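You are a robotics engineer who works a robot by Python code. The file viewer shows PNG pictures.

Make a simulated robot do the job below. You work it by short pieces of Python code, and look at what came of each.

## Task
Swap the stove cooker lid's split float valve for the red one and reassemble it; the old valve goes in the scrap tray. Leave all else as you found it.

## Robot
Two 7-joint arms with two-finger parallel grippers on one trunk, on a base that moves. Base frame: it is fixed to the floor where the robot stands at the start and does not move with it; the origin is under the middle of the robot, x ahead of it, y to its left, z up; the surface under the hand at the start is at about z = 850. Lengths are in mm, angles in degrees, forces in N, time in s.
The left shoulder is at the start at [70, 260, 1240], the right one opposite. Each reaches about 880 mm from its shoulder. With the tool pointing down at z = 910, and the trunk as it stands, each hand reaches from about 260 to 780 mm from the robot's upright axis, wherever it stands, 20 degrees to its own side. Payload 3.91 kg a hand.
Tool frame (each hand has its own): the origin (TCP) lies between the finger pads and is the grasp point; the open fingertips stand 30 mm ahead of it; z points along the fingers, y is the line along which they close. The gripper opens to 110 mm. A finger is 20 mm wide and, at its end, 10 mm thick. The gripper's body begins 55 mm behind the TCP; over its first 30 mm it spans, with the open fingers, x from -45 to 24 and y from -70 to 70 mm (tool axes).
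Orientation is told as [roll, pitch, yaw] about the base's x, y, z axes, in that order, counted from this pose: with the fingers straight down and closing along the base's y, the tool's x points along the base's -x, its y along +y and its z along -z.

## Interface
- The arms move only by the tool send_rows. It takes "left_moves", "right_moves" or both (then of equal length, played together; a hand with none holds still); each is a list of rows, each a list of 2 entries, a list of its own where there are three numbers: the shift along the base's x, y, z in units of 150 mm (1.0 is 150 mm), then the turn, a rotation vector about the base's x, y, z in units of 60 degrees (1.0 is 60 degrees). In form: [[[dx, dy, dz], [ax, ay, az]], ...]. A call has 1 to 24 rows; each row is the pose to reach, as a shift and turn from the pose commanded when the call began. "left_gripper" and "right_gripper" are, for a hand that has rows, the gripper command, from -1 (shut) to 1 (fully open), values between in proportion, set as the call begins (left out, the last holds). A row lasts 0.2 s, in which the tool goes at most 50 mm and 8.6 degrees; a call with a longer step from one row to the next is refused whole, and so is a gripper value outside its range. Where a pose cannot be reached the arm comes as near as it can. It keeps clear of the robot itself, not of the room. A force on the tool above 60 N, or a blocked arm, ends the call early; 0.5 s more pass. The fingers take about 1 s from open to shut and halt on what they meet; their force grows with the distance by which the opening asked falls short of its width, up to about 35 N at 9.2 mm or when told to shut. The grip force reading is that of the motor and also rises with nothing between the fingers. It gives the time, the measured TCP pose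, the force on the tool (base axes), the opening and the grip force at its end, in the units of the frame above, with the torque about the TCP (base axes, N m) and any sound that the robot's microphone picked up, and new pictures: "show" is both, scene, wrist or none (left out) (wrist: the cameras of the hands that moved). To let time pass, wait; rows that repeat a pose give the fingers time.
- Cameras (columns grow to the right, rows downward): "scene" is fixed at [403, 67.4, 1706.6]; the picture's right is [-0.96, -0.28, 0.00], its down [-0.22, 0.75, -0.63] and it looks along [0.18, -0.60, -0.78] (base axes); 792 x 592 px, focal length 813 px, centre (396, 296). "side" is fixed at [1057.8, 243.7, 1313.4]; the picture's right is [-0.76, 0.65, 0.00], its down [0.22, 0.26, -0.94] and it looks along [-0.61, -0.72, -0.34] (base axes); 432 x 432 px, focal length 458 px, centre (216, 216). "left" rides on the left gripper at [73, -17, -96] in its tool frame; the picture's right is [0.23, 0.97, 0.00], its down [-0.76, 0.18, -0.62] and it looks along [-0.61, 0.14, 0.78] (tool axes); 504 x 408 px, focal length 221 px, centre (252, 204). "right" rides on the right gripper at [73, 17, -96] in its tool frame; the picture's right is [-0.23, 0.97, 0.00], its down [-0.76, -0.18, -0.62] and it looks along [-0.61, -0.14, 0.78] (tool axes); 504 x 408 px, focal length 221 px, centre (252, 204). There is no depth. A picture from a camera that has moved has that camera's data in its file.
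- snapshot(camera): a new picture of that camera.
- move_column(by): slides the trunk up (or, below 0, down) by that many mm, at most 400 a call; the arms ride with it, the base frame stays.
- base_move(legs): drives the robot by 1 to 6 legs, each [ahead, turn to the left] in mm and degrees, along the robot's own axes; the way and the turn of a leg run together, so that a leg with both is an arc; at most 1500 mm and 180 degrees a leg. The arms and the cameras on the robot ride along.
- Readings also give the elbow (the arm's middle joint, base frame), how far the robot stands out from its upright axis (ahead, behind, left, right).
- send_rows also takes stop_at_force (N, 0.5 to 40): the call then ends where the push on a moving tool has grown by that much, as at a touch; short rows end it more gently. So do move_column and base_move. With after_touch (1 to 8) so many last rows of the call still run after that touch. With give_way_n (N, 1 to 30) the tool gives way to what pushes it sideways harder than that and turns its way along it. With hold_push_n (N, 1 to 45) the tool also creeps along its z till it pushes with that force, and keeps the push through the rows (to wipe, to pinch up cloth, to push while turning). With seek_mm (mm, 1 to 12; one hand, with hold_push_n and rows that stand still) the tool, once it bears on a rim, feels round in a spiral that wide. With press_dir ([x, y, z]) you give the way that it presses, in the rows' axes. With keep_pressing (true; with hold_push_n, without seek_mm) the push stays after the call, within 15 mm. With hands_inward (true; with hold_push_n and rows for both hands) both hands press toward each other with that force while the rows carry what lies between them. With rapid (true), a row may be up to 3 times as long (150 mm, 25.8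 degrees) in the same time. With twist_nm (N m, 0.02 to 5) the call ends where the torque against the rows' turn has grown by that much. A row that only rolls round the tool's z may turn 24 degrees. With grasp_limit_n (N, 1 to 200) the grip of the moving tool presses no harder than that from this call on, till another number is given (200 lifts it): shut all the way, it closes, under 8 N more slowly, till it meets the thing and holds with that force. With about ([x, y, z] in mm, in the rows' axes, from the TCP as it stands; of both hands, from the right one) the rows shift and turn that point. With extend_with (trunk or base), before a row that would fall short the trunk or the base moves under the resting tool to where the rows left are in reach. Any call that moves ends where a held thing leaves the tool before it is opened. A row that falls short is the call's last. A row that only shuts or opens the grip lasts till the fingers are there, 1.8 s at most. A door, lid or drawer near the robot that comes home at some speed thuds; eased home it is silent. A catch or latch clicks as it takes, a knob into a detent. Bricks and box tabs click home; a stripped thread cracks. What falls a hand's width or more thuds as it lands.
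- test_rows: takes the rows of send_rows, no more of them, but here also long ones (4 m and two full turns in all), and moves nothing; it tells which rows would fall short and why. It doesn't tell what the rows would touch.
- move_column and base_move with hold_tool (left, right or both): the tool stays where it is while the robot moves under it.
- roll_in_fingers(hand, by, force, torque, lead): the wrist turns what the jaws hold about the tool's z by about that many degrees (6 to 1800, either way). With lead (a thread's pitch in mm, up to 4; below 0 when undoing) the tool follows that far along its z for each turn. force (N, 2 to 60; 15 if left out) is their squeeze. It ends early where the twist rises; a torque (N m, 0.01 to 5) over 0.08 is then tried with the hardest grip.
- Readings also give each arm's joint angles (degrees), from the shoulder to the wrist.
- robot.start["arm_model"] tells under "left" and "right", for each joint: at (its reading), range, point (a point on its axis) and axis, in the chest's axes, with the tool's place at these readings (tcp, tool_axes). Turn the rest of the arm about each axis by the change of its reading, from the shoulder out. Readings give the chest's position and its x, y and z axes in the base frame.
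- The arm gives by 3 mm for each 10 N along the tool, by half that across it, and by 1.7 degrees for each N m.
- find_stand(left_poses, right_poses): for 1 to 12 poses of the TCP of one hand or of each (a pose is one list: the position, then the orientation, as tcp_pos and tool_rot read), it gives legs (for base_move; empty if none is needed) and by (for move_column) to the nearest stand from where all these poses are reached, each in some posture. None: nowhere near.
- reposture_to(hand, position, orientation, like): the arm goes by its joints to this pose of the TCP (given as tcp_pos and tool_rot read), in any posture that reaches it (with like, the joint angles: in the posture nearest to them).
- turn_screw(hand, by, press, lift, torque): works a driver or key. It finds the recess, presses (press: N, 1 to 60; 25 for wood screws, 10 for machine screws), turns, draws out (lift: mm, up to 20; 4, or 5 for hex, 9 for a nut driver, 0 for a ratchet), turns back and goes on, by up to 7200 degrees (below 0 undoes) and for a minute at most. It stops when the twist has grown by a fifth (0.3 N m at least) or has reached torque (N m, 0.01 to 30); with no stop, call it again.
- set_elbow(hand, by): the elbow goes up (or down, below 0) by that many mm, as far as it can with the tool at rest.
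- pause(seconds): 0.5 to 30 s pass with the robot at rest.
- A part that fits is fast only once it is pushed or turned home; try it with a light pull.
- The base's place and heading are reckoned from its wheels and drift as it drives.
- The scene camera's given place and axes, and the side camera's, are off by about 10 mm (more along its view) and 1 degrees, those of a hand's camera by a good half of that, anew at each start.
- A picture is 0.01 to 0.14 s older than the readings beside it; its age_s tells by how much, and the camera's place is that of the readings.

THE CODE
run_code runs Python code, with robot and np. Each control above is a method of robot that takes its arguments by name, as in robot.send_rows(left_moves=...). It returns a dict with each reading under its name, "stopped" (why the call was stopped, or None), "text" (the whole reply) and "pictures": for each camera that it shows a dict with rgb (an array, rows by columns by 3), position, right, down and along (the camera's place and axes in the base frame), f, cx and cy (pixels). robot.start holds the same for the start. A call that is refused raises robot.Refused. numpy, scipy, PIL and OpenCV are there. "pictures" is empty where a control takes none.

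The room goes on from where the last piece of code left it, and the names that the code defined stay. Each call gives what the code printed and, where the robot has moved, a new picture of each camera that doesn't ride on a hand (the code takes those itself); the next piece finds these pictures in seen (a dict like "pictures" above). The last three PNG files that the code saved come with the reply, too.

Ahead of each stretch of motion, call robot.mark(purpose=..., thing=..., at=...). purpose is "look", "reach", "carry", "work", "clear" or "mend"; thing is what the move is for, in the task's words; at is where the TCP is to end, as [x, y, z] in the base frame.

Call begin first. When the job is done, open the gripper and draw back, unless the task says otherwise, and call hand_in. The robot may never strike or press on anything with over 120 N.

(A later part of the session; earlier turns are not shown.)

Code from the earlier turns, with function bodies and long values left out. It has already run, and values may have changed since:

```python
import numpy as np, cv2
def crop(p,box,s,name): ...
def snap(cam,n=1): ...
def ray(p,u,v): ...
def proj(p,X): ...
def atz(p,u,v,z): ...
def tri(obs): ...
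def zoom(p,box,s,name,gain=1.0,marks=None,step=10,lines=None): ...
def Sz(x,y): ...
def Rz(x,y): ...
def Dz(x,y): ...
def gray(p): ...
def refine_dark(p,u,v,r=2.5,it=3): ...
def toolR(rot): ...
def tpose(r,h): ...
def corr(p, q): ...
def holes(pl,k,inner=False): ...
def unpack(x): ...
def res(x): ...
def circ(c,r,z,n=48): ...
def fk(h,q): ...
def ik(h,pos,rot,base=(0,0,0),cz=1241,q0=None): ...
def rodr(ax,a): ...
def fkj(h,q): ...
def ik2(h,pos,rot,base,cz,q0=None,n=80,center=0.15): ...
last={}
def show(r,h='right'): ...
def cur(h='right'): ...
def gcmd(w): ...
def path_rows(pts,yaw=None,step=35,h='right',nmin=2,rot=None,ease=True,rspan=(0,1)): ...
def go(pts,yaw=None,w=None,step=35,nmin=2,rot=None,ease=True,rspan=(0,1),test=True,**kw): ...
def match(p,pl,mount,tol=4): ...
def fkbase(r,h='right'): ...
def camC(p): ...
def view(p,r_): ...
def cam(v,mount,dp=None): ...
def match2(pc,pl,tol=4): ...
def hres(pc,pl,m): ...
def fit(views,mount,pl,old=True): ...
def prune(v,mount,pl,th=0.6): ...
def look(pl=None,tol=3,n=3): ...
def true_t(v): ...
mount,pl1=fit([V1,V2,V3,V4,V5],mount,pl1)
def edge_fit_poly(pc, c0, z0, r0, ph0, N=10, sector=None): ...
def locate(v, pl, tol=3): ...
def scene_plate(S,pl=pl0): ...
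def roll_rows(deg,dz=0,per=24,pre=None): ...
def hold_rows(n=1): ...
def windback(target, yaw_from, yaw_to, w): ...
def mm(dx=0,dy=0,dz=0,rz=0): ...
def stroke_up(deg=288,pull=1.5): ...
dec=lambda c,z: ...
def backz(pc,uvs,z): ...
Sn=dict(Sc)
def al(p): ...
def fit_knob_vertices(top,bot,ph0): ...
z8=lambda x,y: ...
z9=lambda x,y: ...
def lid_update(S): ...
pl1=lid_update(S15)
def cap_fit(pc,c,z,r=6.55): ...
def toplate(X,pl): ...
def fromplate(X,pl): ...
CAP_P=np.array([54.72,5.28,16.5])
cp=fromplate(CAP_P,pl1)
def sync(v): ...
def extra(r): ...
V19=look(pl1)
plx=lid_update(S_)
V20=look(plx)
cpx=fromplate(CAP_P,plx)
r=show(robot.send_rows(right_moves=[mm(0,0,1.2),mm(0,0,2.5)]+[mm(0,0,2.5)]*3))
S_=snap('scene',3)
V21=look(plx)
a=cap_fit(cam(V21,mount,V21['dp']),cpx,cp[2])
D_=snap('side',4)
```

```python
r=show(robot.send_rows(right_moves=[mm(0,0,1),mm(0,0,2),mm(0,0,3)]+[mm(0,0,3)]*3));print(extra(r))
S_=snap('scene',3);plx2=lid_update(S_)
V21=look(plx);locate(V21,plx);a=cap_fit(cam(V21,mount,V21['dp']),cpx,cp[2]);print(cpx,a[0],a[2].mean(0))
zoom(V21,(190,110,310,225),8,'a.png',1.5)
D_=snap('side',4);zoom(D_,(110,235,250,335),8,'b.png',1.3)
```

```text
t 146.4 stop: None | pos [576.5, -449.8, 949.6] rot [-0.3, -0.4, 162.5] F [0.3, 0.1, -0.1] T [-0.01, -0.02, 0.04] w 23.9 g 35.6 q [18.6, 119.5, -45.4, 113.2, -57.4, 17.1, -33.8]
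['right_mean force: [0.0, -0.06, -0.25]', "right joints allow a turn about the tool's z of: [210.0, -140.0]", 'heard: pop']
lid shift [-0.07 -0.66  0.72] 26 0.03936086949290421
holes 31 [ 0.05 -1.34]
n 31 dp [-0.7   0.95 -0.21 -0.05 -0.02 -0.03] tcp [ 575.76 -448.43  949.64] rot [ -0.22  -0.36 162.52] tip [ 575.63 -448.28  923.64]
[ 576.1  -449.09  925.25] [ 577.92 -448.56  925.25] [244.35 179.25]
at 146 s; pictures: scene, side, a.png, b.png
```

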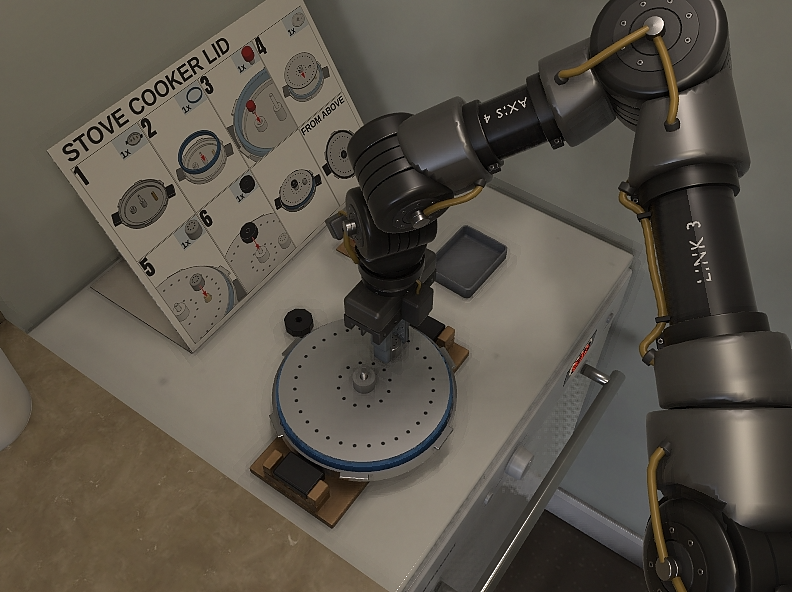

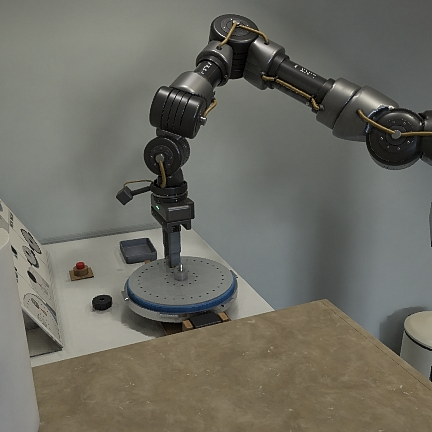

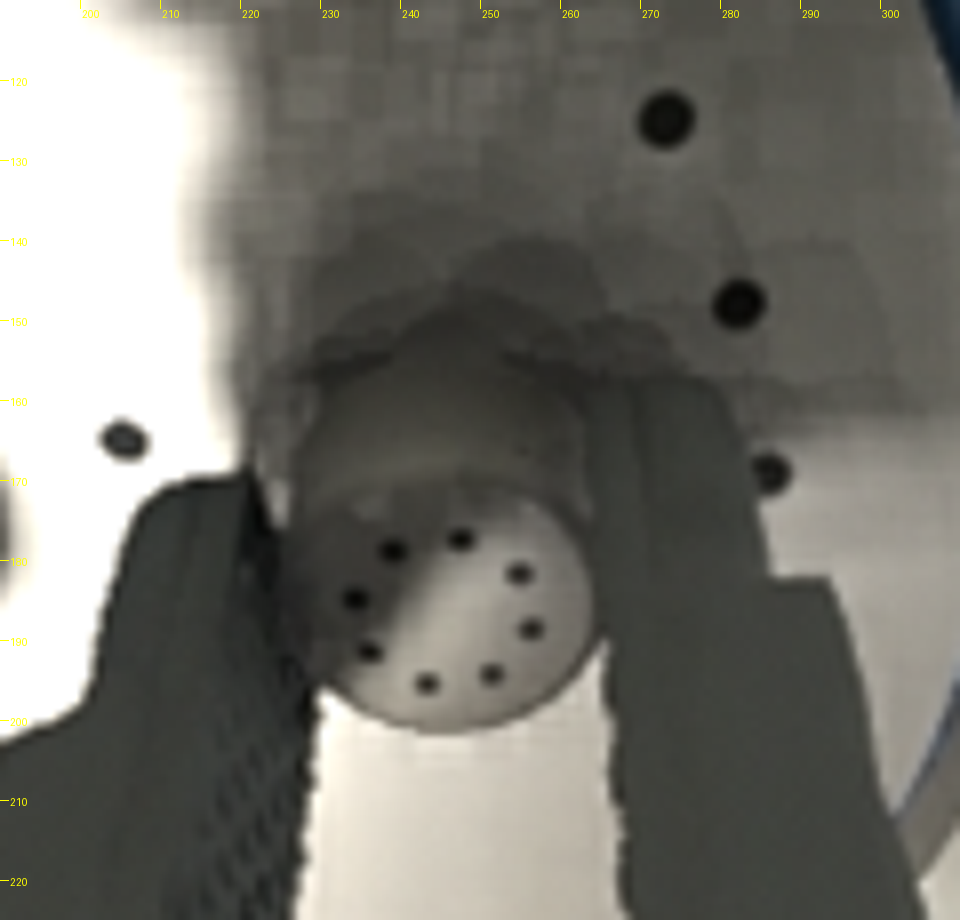

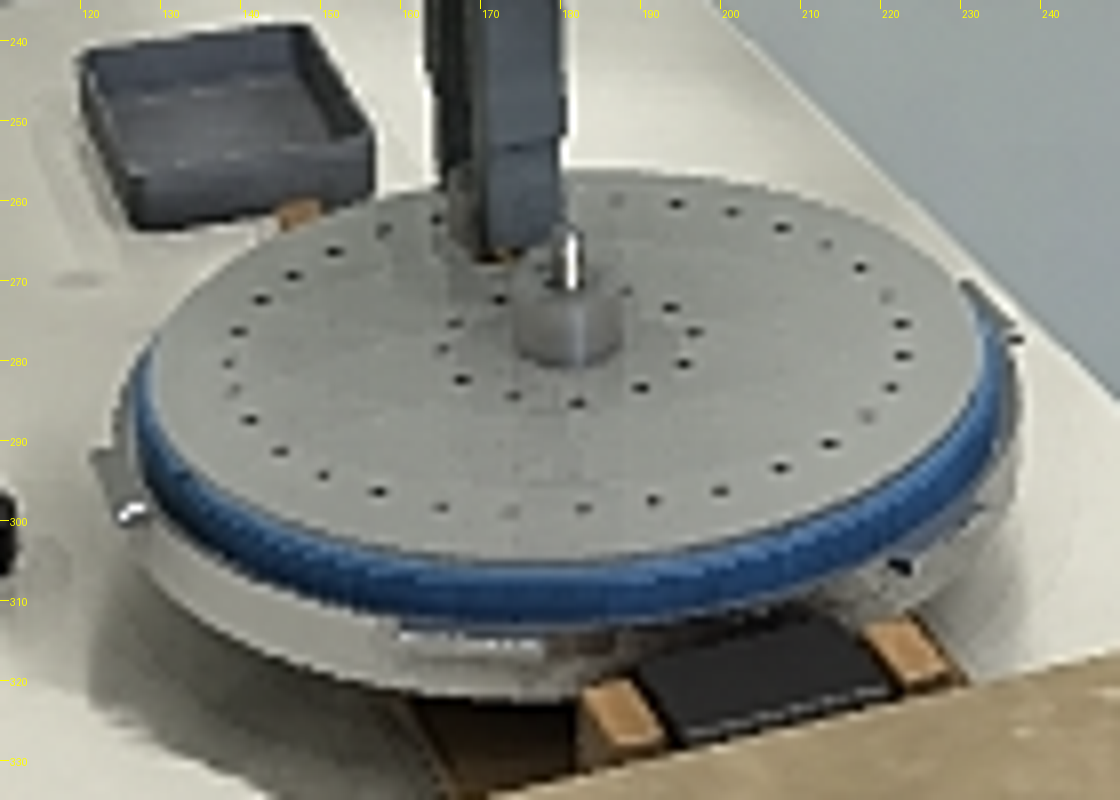

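```python
pl1=plx2;V_capseat=V20
robot.mark(purpose='carry',thing='perforated cap (set it aside beside the knob)',at=[666,-546,884.5])
p,_=cur()
r=go([[p[0],p[1],p[2]+16],[600,-476,975],[655,-535,960],[666,-546,922],[666,-546,892]],yaw=110,step=28,rspan=(0.1,0.9))
if r and r['stopped'] is None and r['right_grip_force']>25:
    r=show(robot.send_rows(right_moves=[mm(0,0,-2*i) for i in range(1,7)],stop_at_force=4))
VC=look();crop(VC['rgb'],(0,0,504,408),2.5,'r.png')
S22=snap('scene',4);zoom(S22,(340,325,420,400),12,'a.png',1.5)
```

```text
t 149.2 stop: None | pos [664.4, -542.7, 891.7] rot [0.3, -0.1, 110.2] F [0.9, 0.3, 0.2] T [0.0, -0.02, -0.03] w 23.9 g 34.7 q [-3.1, 104.1, -27.0, 74.7, -64.5, 21.3, -6.6]
t 151.0 stop: stopped in row 6 (right hand): the force on the tool changed by as much as was asked; the commanded pose now lies on the row's line, as far along as the tool got | pos [665.0, -544.0, 885.1] rot [0.3, -0.2, 110.2] F [-0.5, 0.5, 0.8] T [0.01, -0.03, -0.03] w 23.9 g 35.0 q [-4.0, 103.4, -26.5, 74.0, -64.1, 21.0, -7.0]
at 151 s; pictures: scene, side, r.png, a.png
```

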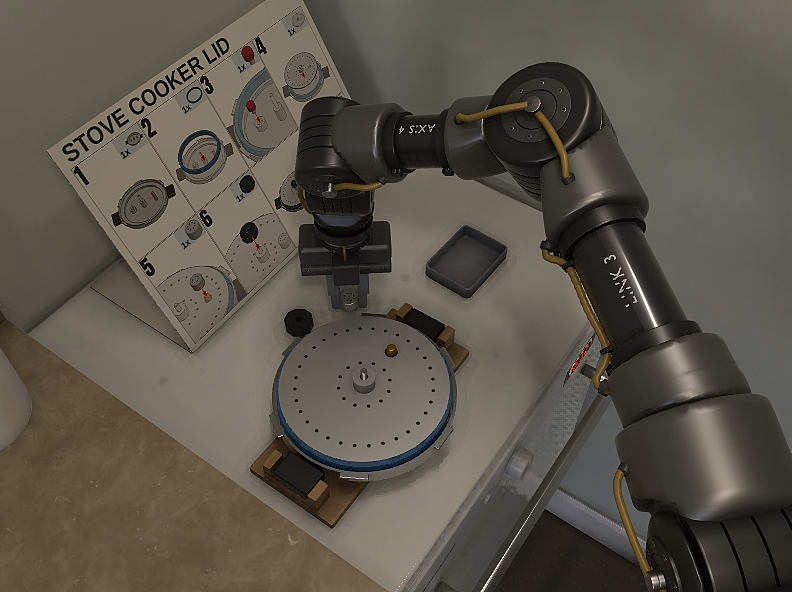

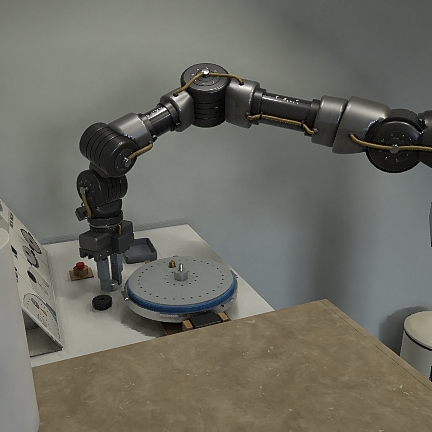

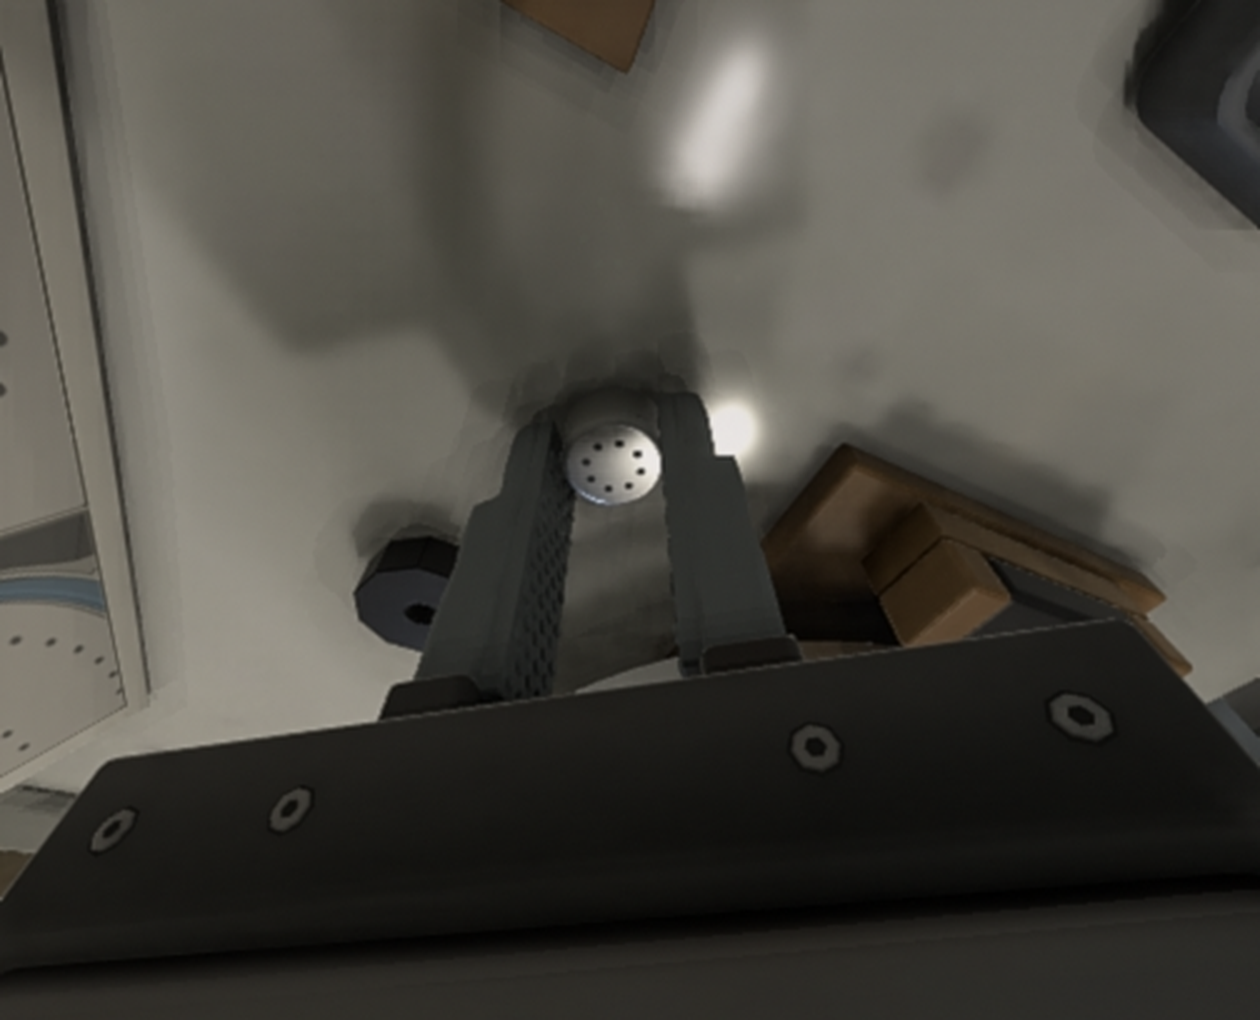

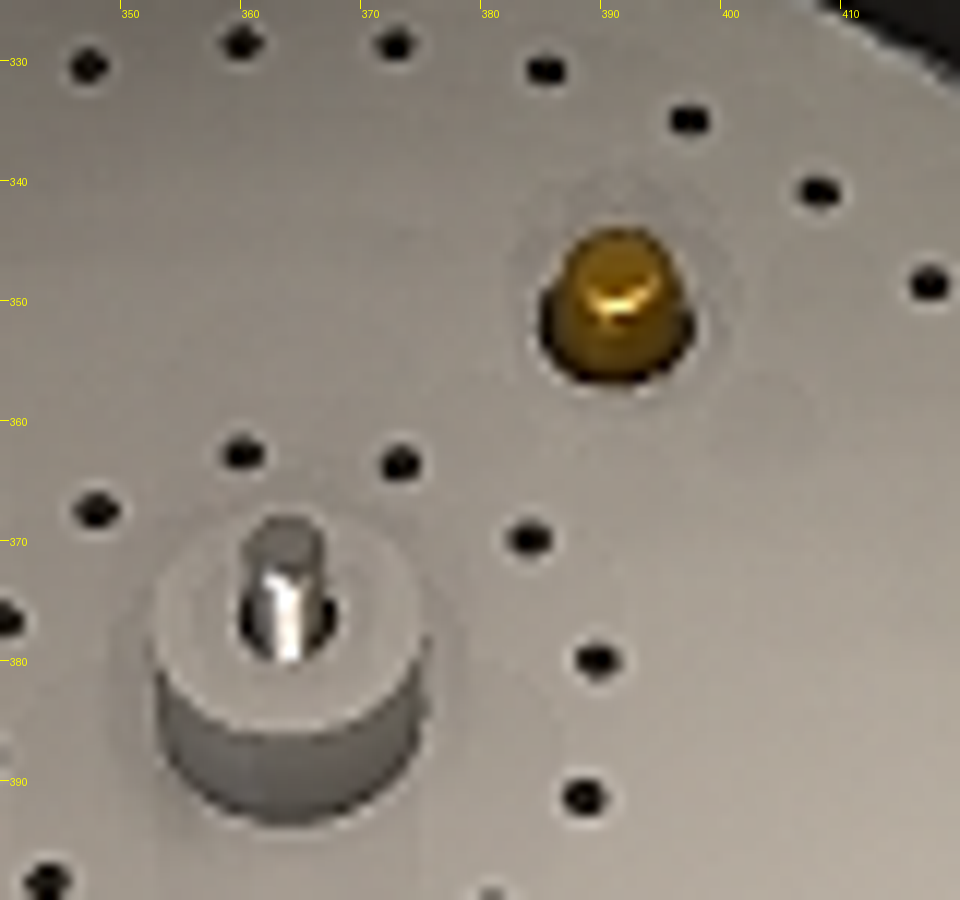

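```python
CAP_PARK=VC['t'].copy();print(CAP_PARK);pl1=lid_update(S22)
robot.mark(purpose='clear',thing='perforated cap',at=[665,-544,925])
r=show(robot.send_rows(right_moves=[mm()]*2,right_gripper=gcmd(40)))
VC2=look()
robot.mark(purpose='reach',thing='perforated plate (by its hub)',at=[pl1[0],pl1[1],942])
p,_=cur()
r=go([[p[0],p[1],915],[655,-525,968],[610,-432,992],[pl1[0],pl1[1],977]],yaw=60,rspan=(0.15,1))
V23=look(pl1);locate(V23,pl1);crop(V23['rgb'],(0,0,504,408),2.5,'r.png')
```

```text
[ 664.77 -544.13  884.64]
lid shift [-0.07 -0.64  0.72] 32 0.0453651243035626
t 151.7 stop: None | pos [665.2, -544.2, 884.7] rot [0.3, -0.2, 110.2] F [0.5, 0.0, -0.1] T [-0.01, -0.01, -0.03] w 39.8 g 0.0 q [-4.1, 103.3, -26.4, 73.9, -64.1, 21.0, -7.1]
t 154.2 stop: None | pos [593.4, -396.4, 975.2] rot [-0.4, 0.3, 59.7] F [-0.1, 0.1, -0.3] T [-0.03, 0.02, 0.04] w 39.8 g 0.1 q [15.8, 115.3, -28.5, 116.9, -69.2, 16.3, 77.6]
holes 36 [-0.06 -1.33]
n 36 dp [ 0.43  0.57  0.61 -0.02 -0.04 -0.08] tcp [ 593.08 -395.83  975.58] rot [-0.41  0.31 59.55] tip [ 593.16 -396.04  949.58]
at 154 s; pictures: scene, side, r.png
```

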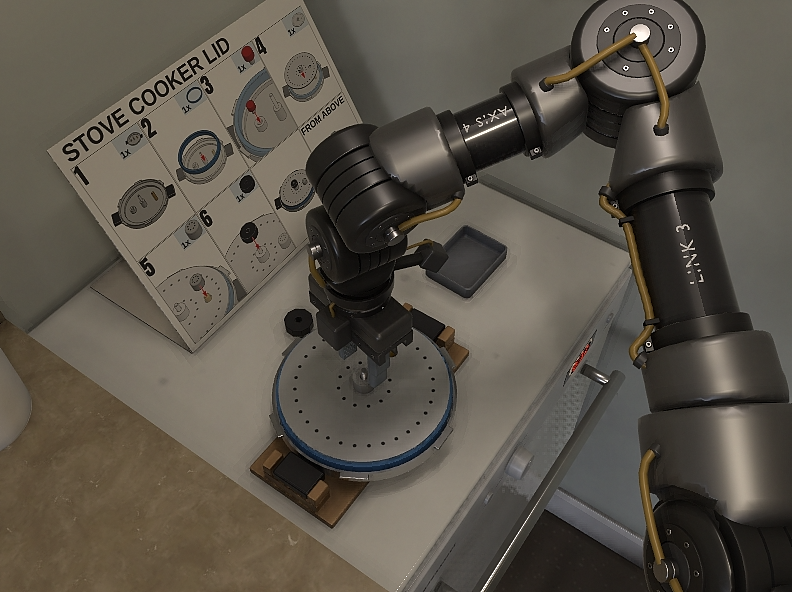

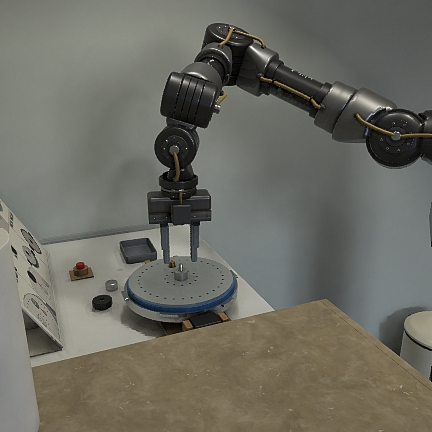

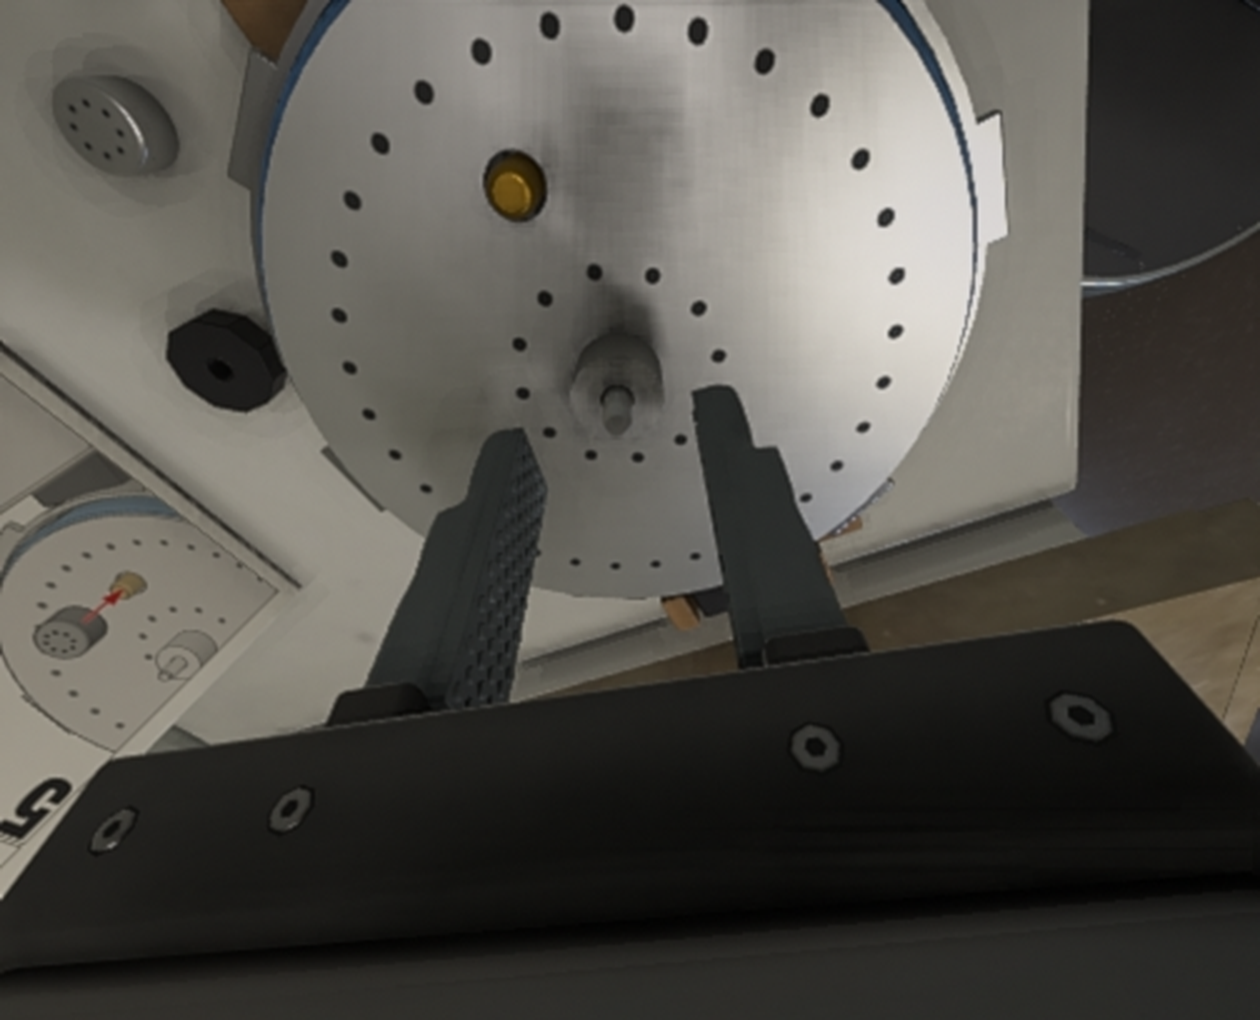

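```python
sync(V23)
r=go([[pl1[0],pl1[1],941.3]],yaw=60,step=14)
V24=look(pl1);locate(V24,pl1);print(pl1)
d=np.r_[pl1[:2],941.2]-true_t(V24);print(d)
d=np.clip(d,-1.5,1.5)
r=show(robot.send_rows(right_moves=[mm(*d)]*2,right_gripper=-1))
V25=look(pl1);locate(V25,pl1);crop(V25['rgb'],(0,0,504,408),2.5,'r.png');_=lid_update(snap('scene',3))
```

```text
t 155.6 stop: None | pos [591.5, -398.1, 942.3] rot [0.4, 0.2, 60.3] F [-0.6, 0.4, 0.1] T [0.02, -0.02, 0.0] w 39.8 g 0.0 q [15.5, 112.1, -32.0, 116.3, -67.3, 12.8, 76.6]
holes 30 [ 0.32 -0.73]
n 29 dp [ 0.35  0.1   0.37 -0.03  0.02 -0.02] tcp [ 591.51 -397.42  942.07] rot [ 0.42  0.26 60.15] tip [ 591.28 -397.42  916.07]
[ 592.53 -396.64  908.75 -112.73 -122.09]
[ 1.02  0.78 -0.87]
t 156.0 stop: None | pos [593.1, -397.5, 941.8] rot [0.4, 0.1, 60.1] F [-1.7, -0.2, 1.7] T [-0.01, 0.01, 0.01] w 25.5 g 34.7 q [15.2, 111.9, -31.6, 116.0, -67.5, 12.8, 76.4]
holes 28 [-0.66 -0.3 ]
n 27 dp [-0.11  0.4  -0.02 -0.04  0.07  0.03] tcp [ 592.37 -397.11  941.91] rot [ 0.42  0.24 60.14] tip [ 592.15 -397.11  915.91]
lid shift [ 0.2  -0.82  0.73] 24 0.04286920194241076
at 156 s; pictures: scene, side, r.png
```

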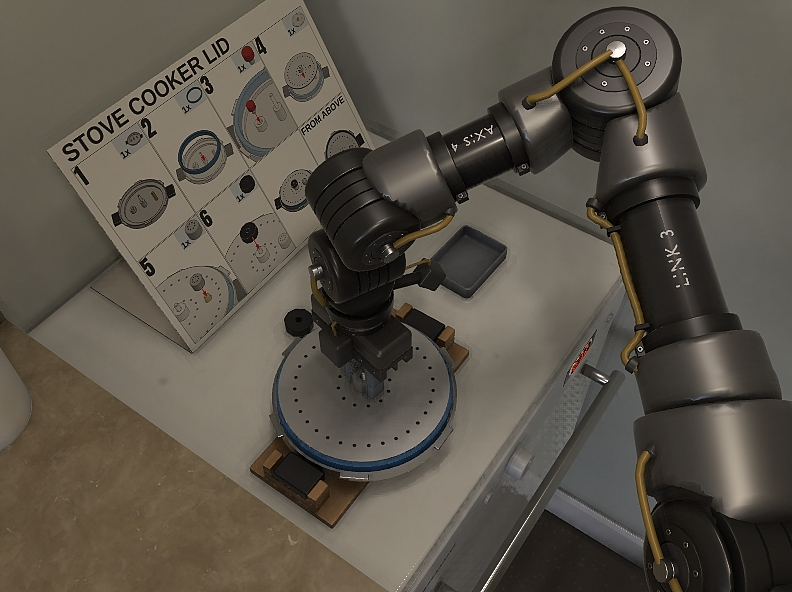

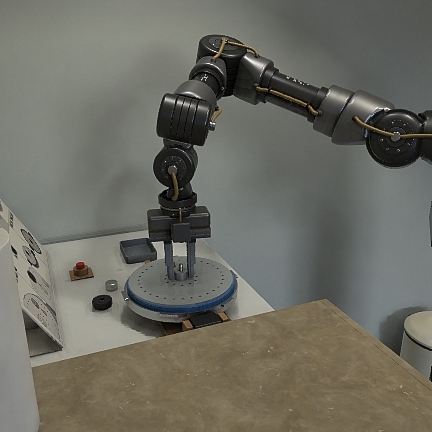

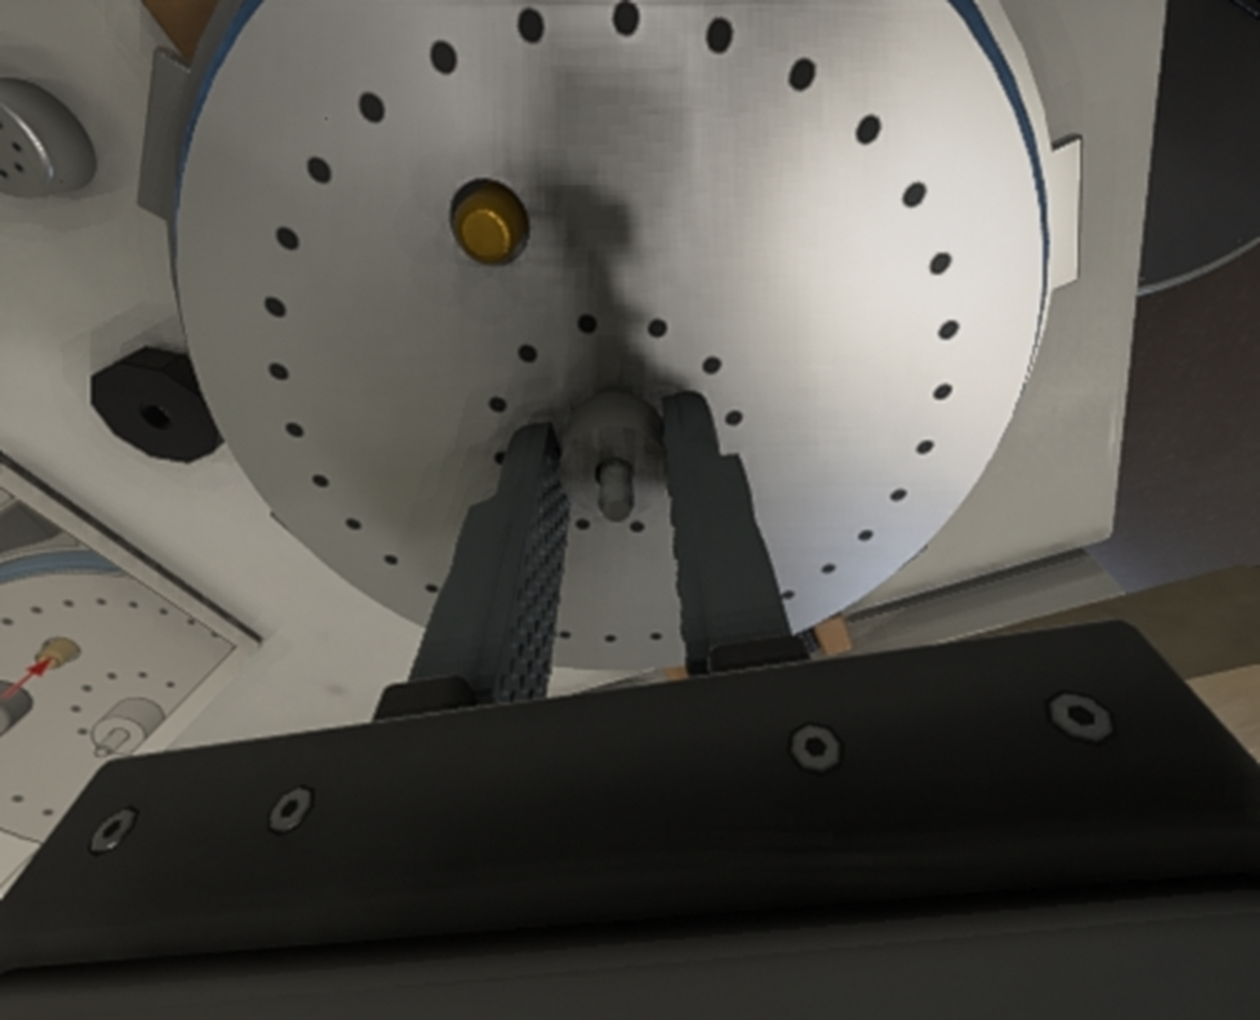

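```python
pl1=lid_update(snap('scene',3))
robot.mark(purpose='carry',thing='perforated plate (set it aside on the counter)',at=[640,-115,944])
r=show(robot.send_rows(right_moves=[mm(0,0,z) for z in (2,5,9,14,19,24,29,34,39,44)],stop_at_force=8));print(extra(r))
V26=look();crop(V26['rgb'],(0,0,504,408),2.5,'r.png');print(V26['t'])
D_=snap('side',4);zoom(D_,(110,225,250,335),8,'b.png',1.3)
```

```text
lid shift [ 0.2  -0.82  0.73] 24 0.041949233474018424
t 158.5 stop: None | pos [593.5, -395.9, 987.4] rot [0.5, 0.1, 60.1] F [-0.4, -0.3, -3.3] T [-0.02, 0.0, 0.04] w 25.3 g 35.4 q [15.6, 116.1, -27.0, 116.0, -70.3, 18.7, 76.4]
["right joints allow a turn about the tool's z of: [90.0, -250.0]"]
[ 593.06 -395.65  986.93]
at 159 s; pictures: scene, side, r.png, b.png
```

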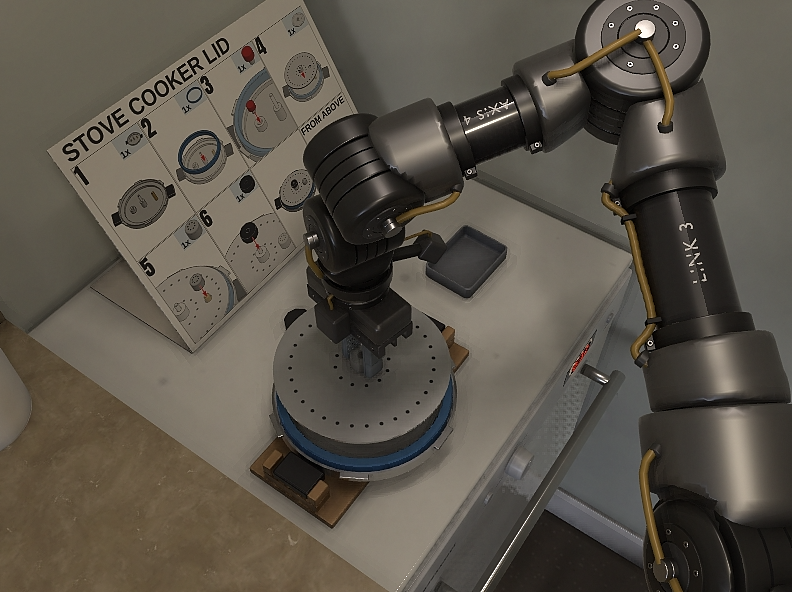

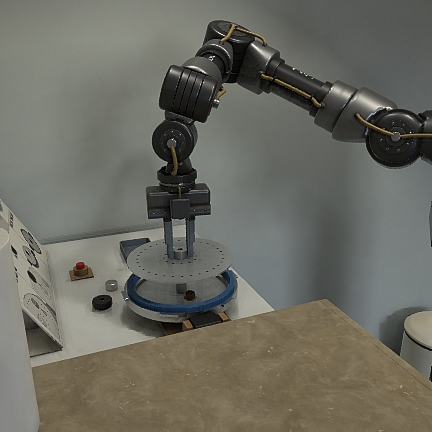

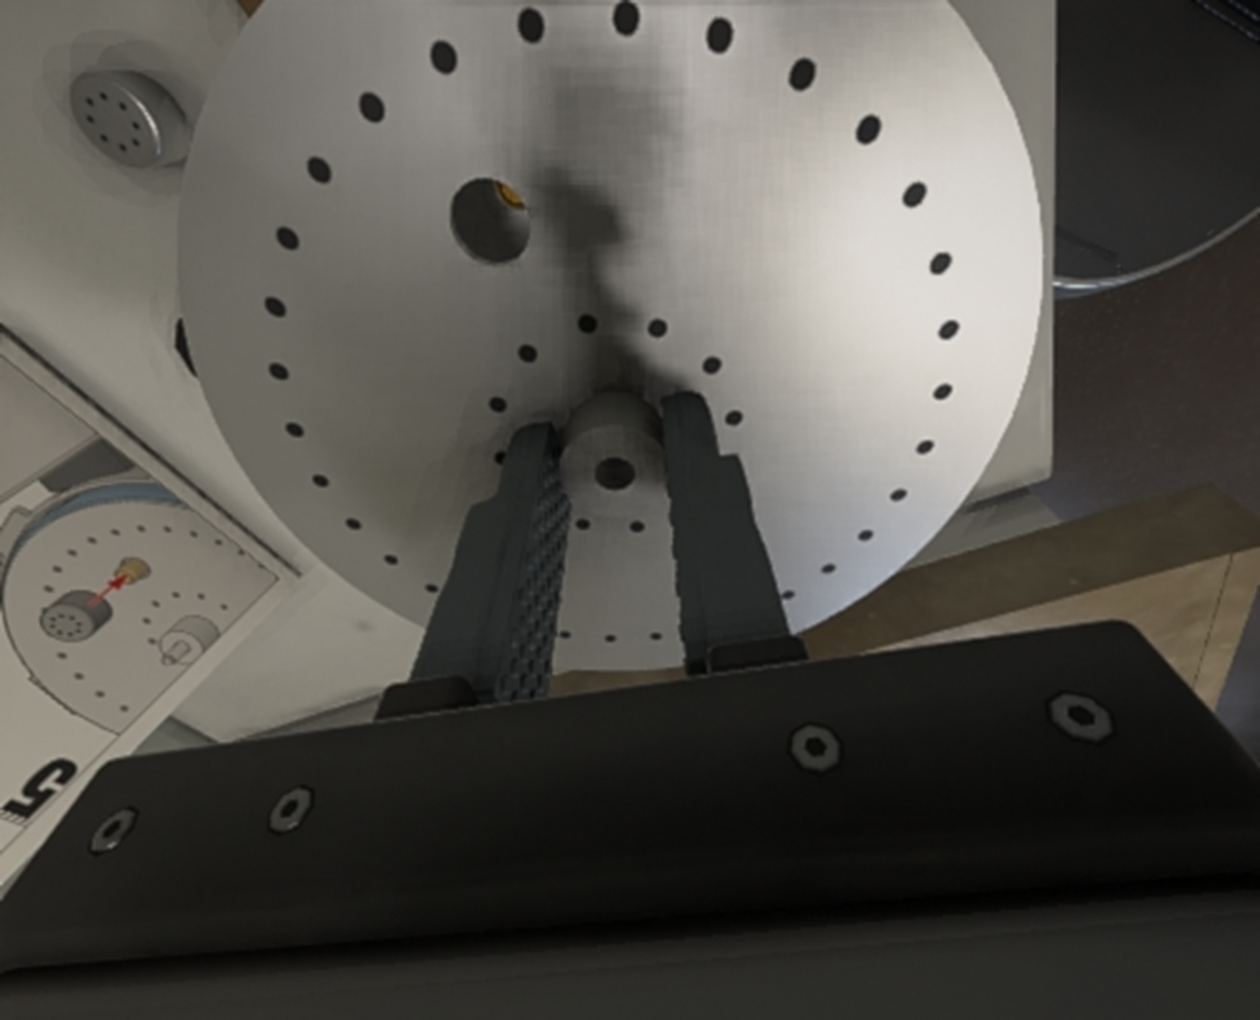

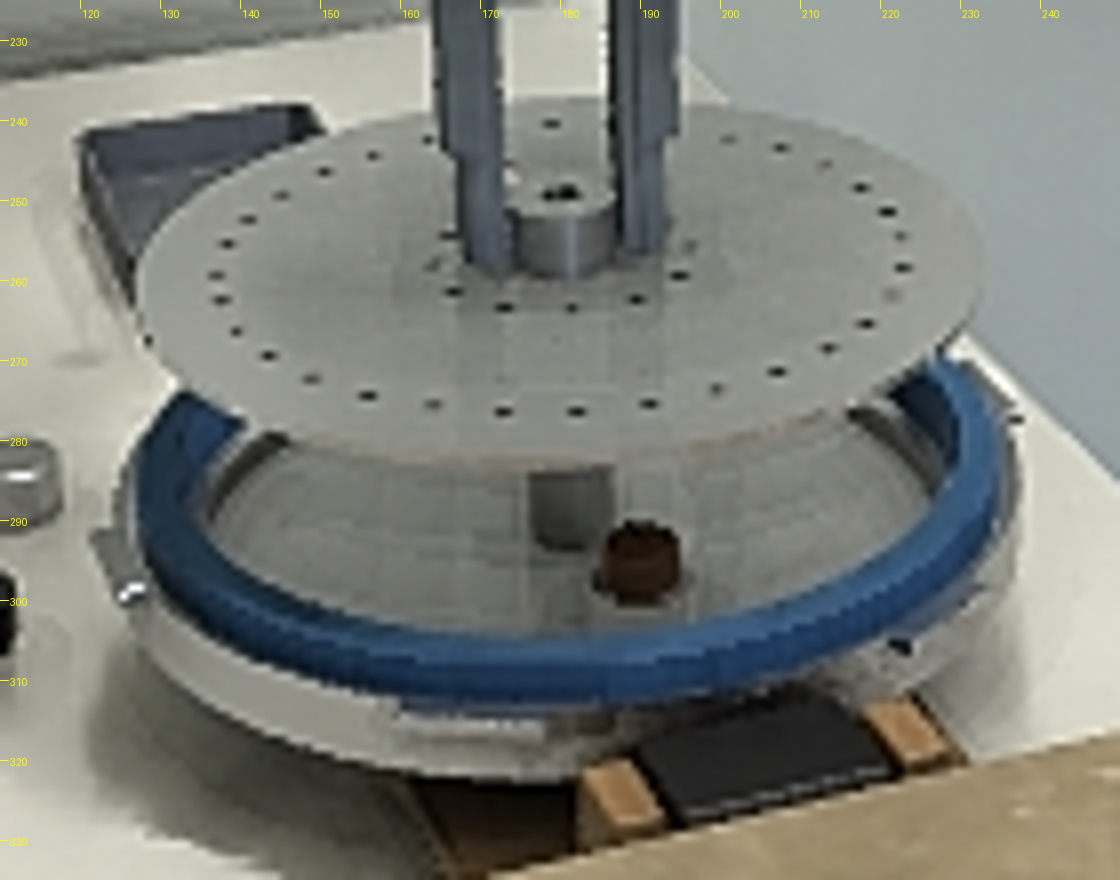

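```python
S26=snap('scene',6)
p,_=cur()
r=go([[p[0]+6,p[1]+40,995],[632,-165,992],[640,-118,975],[640,-115,954]],step=35)
if r and r['stopped'] is None and r['right_grip_force']>25:
    r=show(robot.send_rows(right_moves=[mm(0,0,-2*i) for i in range(1,9)],stop_at_force=4))
VP=look();crop(VP['rgb'],(0,0,504,408),2.5,'r.png')
S27=snap('scene',6);zoom(S27,(265,300,465,490),6,'a.png',1.5)
D27=snap('side',6)
```

```text
t 161.4 stop: None | pos [637.0, -114.1, 953.6] rot [0.4, 0.1, 60.1] F [0.2, -0.5, -2.3] T [0.01, -0.02, 0.01] w 25.3 g 35.4 q [-45.7, 136.6, 31.3, 118.7, -54.3, 16.2, 120.9]
t 162.8 stop: stopped in row 4 (right hand): the force on the tool changed by as much as was asked; the commanded pose now lies on the row's line, as far along as the tool got | pos [638.8, -115.8, 949.6] rot [0.5, 0.2, 60.3] F [-0.3, 0.7, -3.0] T [-0.01, 0.01, 0.02] w 25.3 g 35.0 q [-46.3, 136.6, 31.1, 118.5, -53.9, 15.7, 120.7]
at 163 s; pictures: scene, side, r.png, a.png
```

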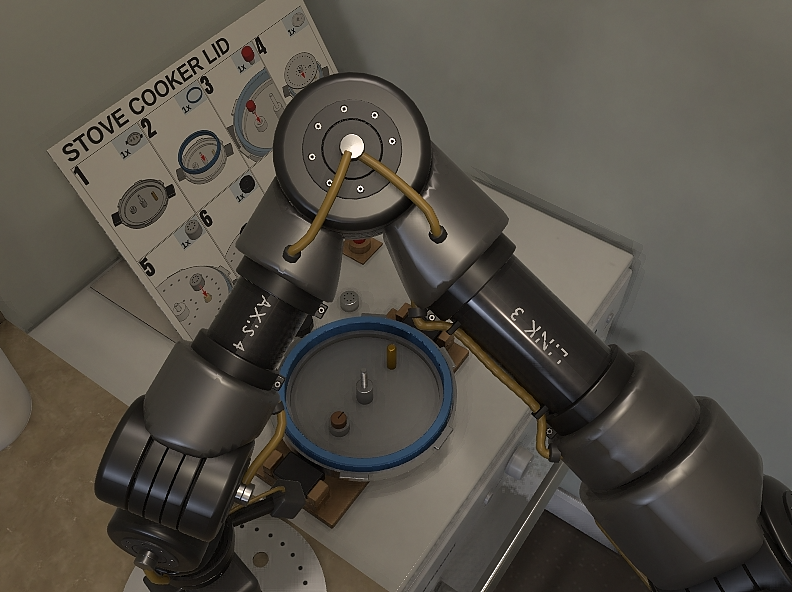

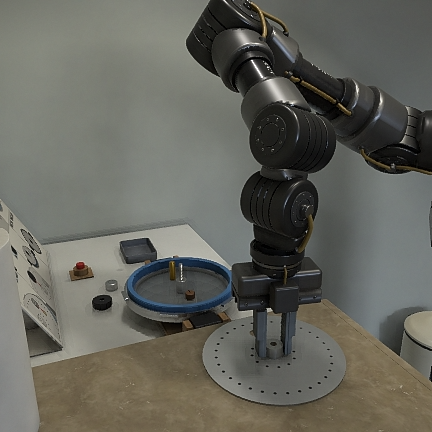

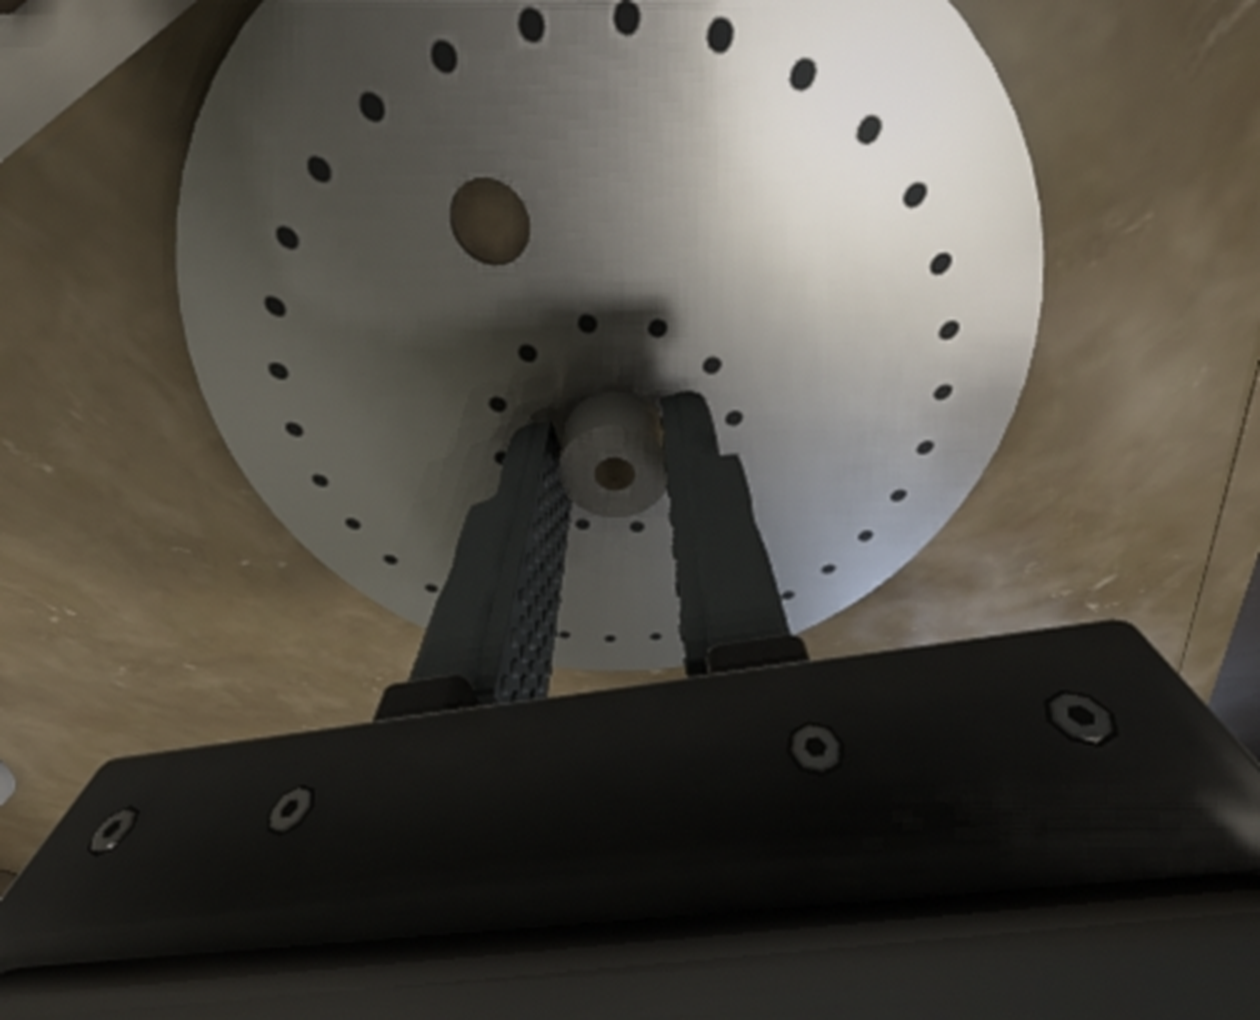

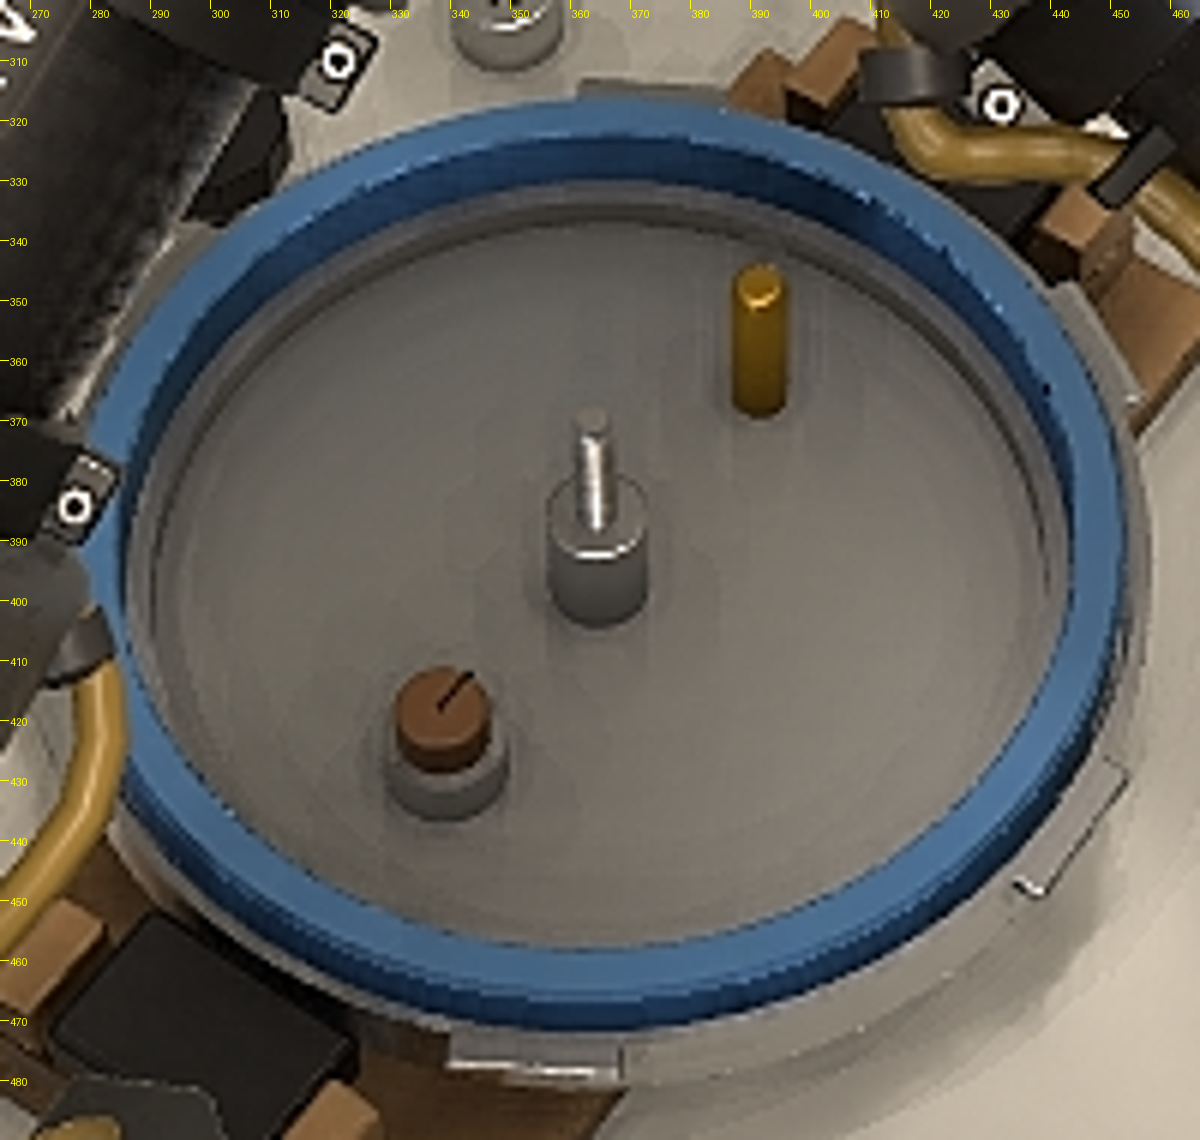

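```python
r=show(robot.send_rows(right_moves=[mm(0,0,-1.2)]*3));print(extra(r))
VP=look();PLATE_PARK=VP['t'].copy();PLATE_ROT=last['right_tool_rot'];print(PLATE_PARK)
def Sz(x,y): return (Sn,265+x/6,300+y/6)
zoom(D27,(160,250,205,310),18,'b.png',1.4)
D28=snap('side',4);zoom(D28,(195,310,355,415),7,'c.png',1.4)
zoom(S27,(320,400,360,445),22,'a.png',1.6)
```

```text
t 163.4 stop: None | pos [638.6, -114.9, 949.6] rot [0.4, 0.2, 60.3] F [0.7, -0.6, 0.3] T [-0.09, -0.08, 0.02] w 25.3 g 35.4 q [-46.3, 136.7, 31.2, 118.7, -53.9, 15.5, 121.0]
['right_mean force: [0.73, -0.26, 0.03]', "right joints allow a turn about the tool's z of: [50.0, -290.0]"]
[ 638.15 -115.08  949.55]
at 163 s; pictures: scene, side, b.png, c.png, a.png
```

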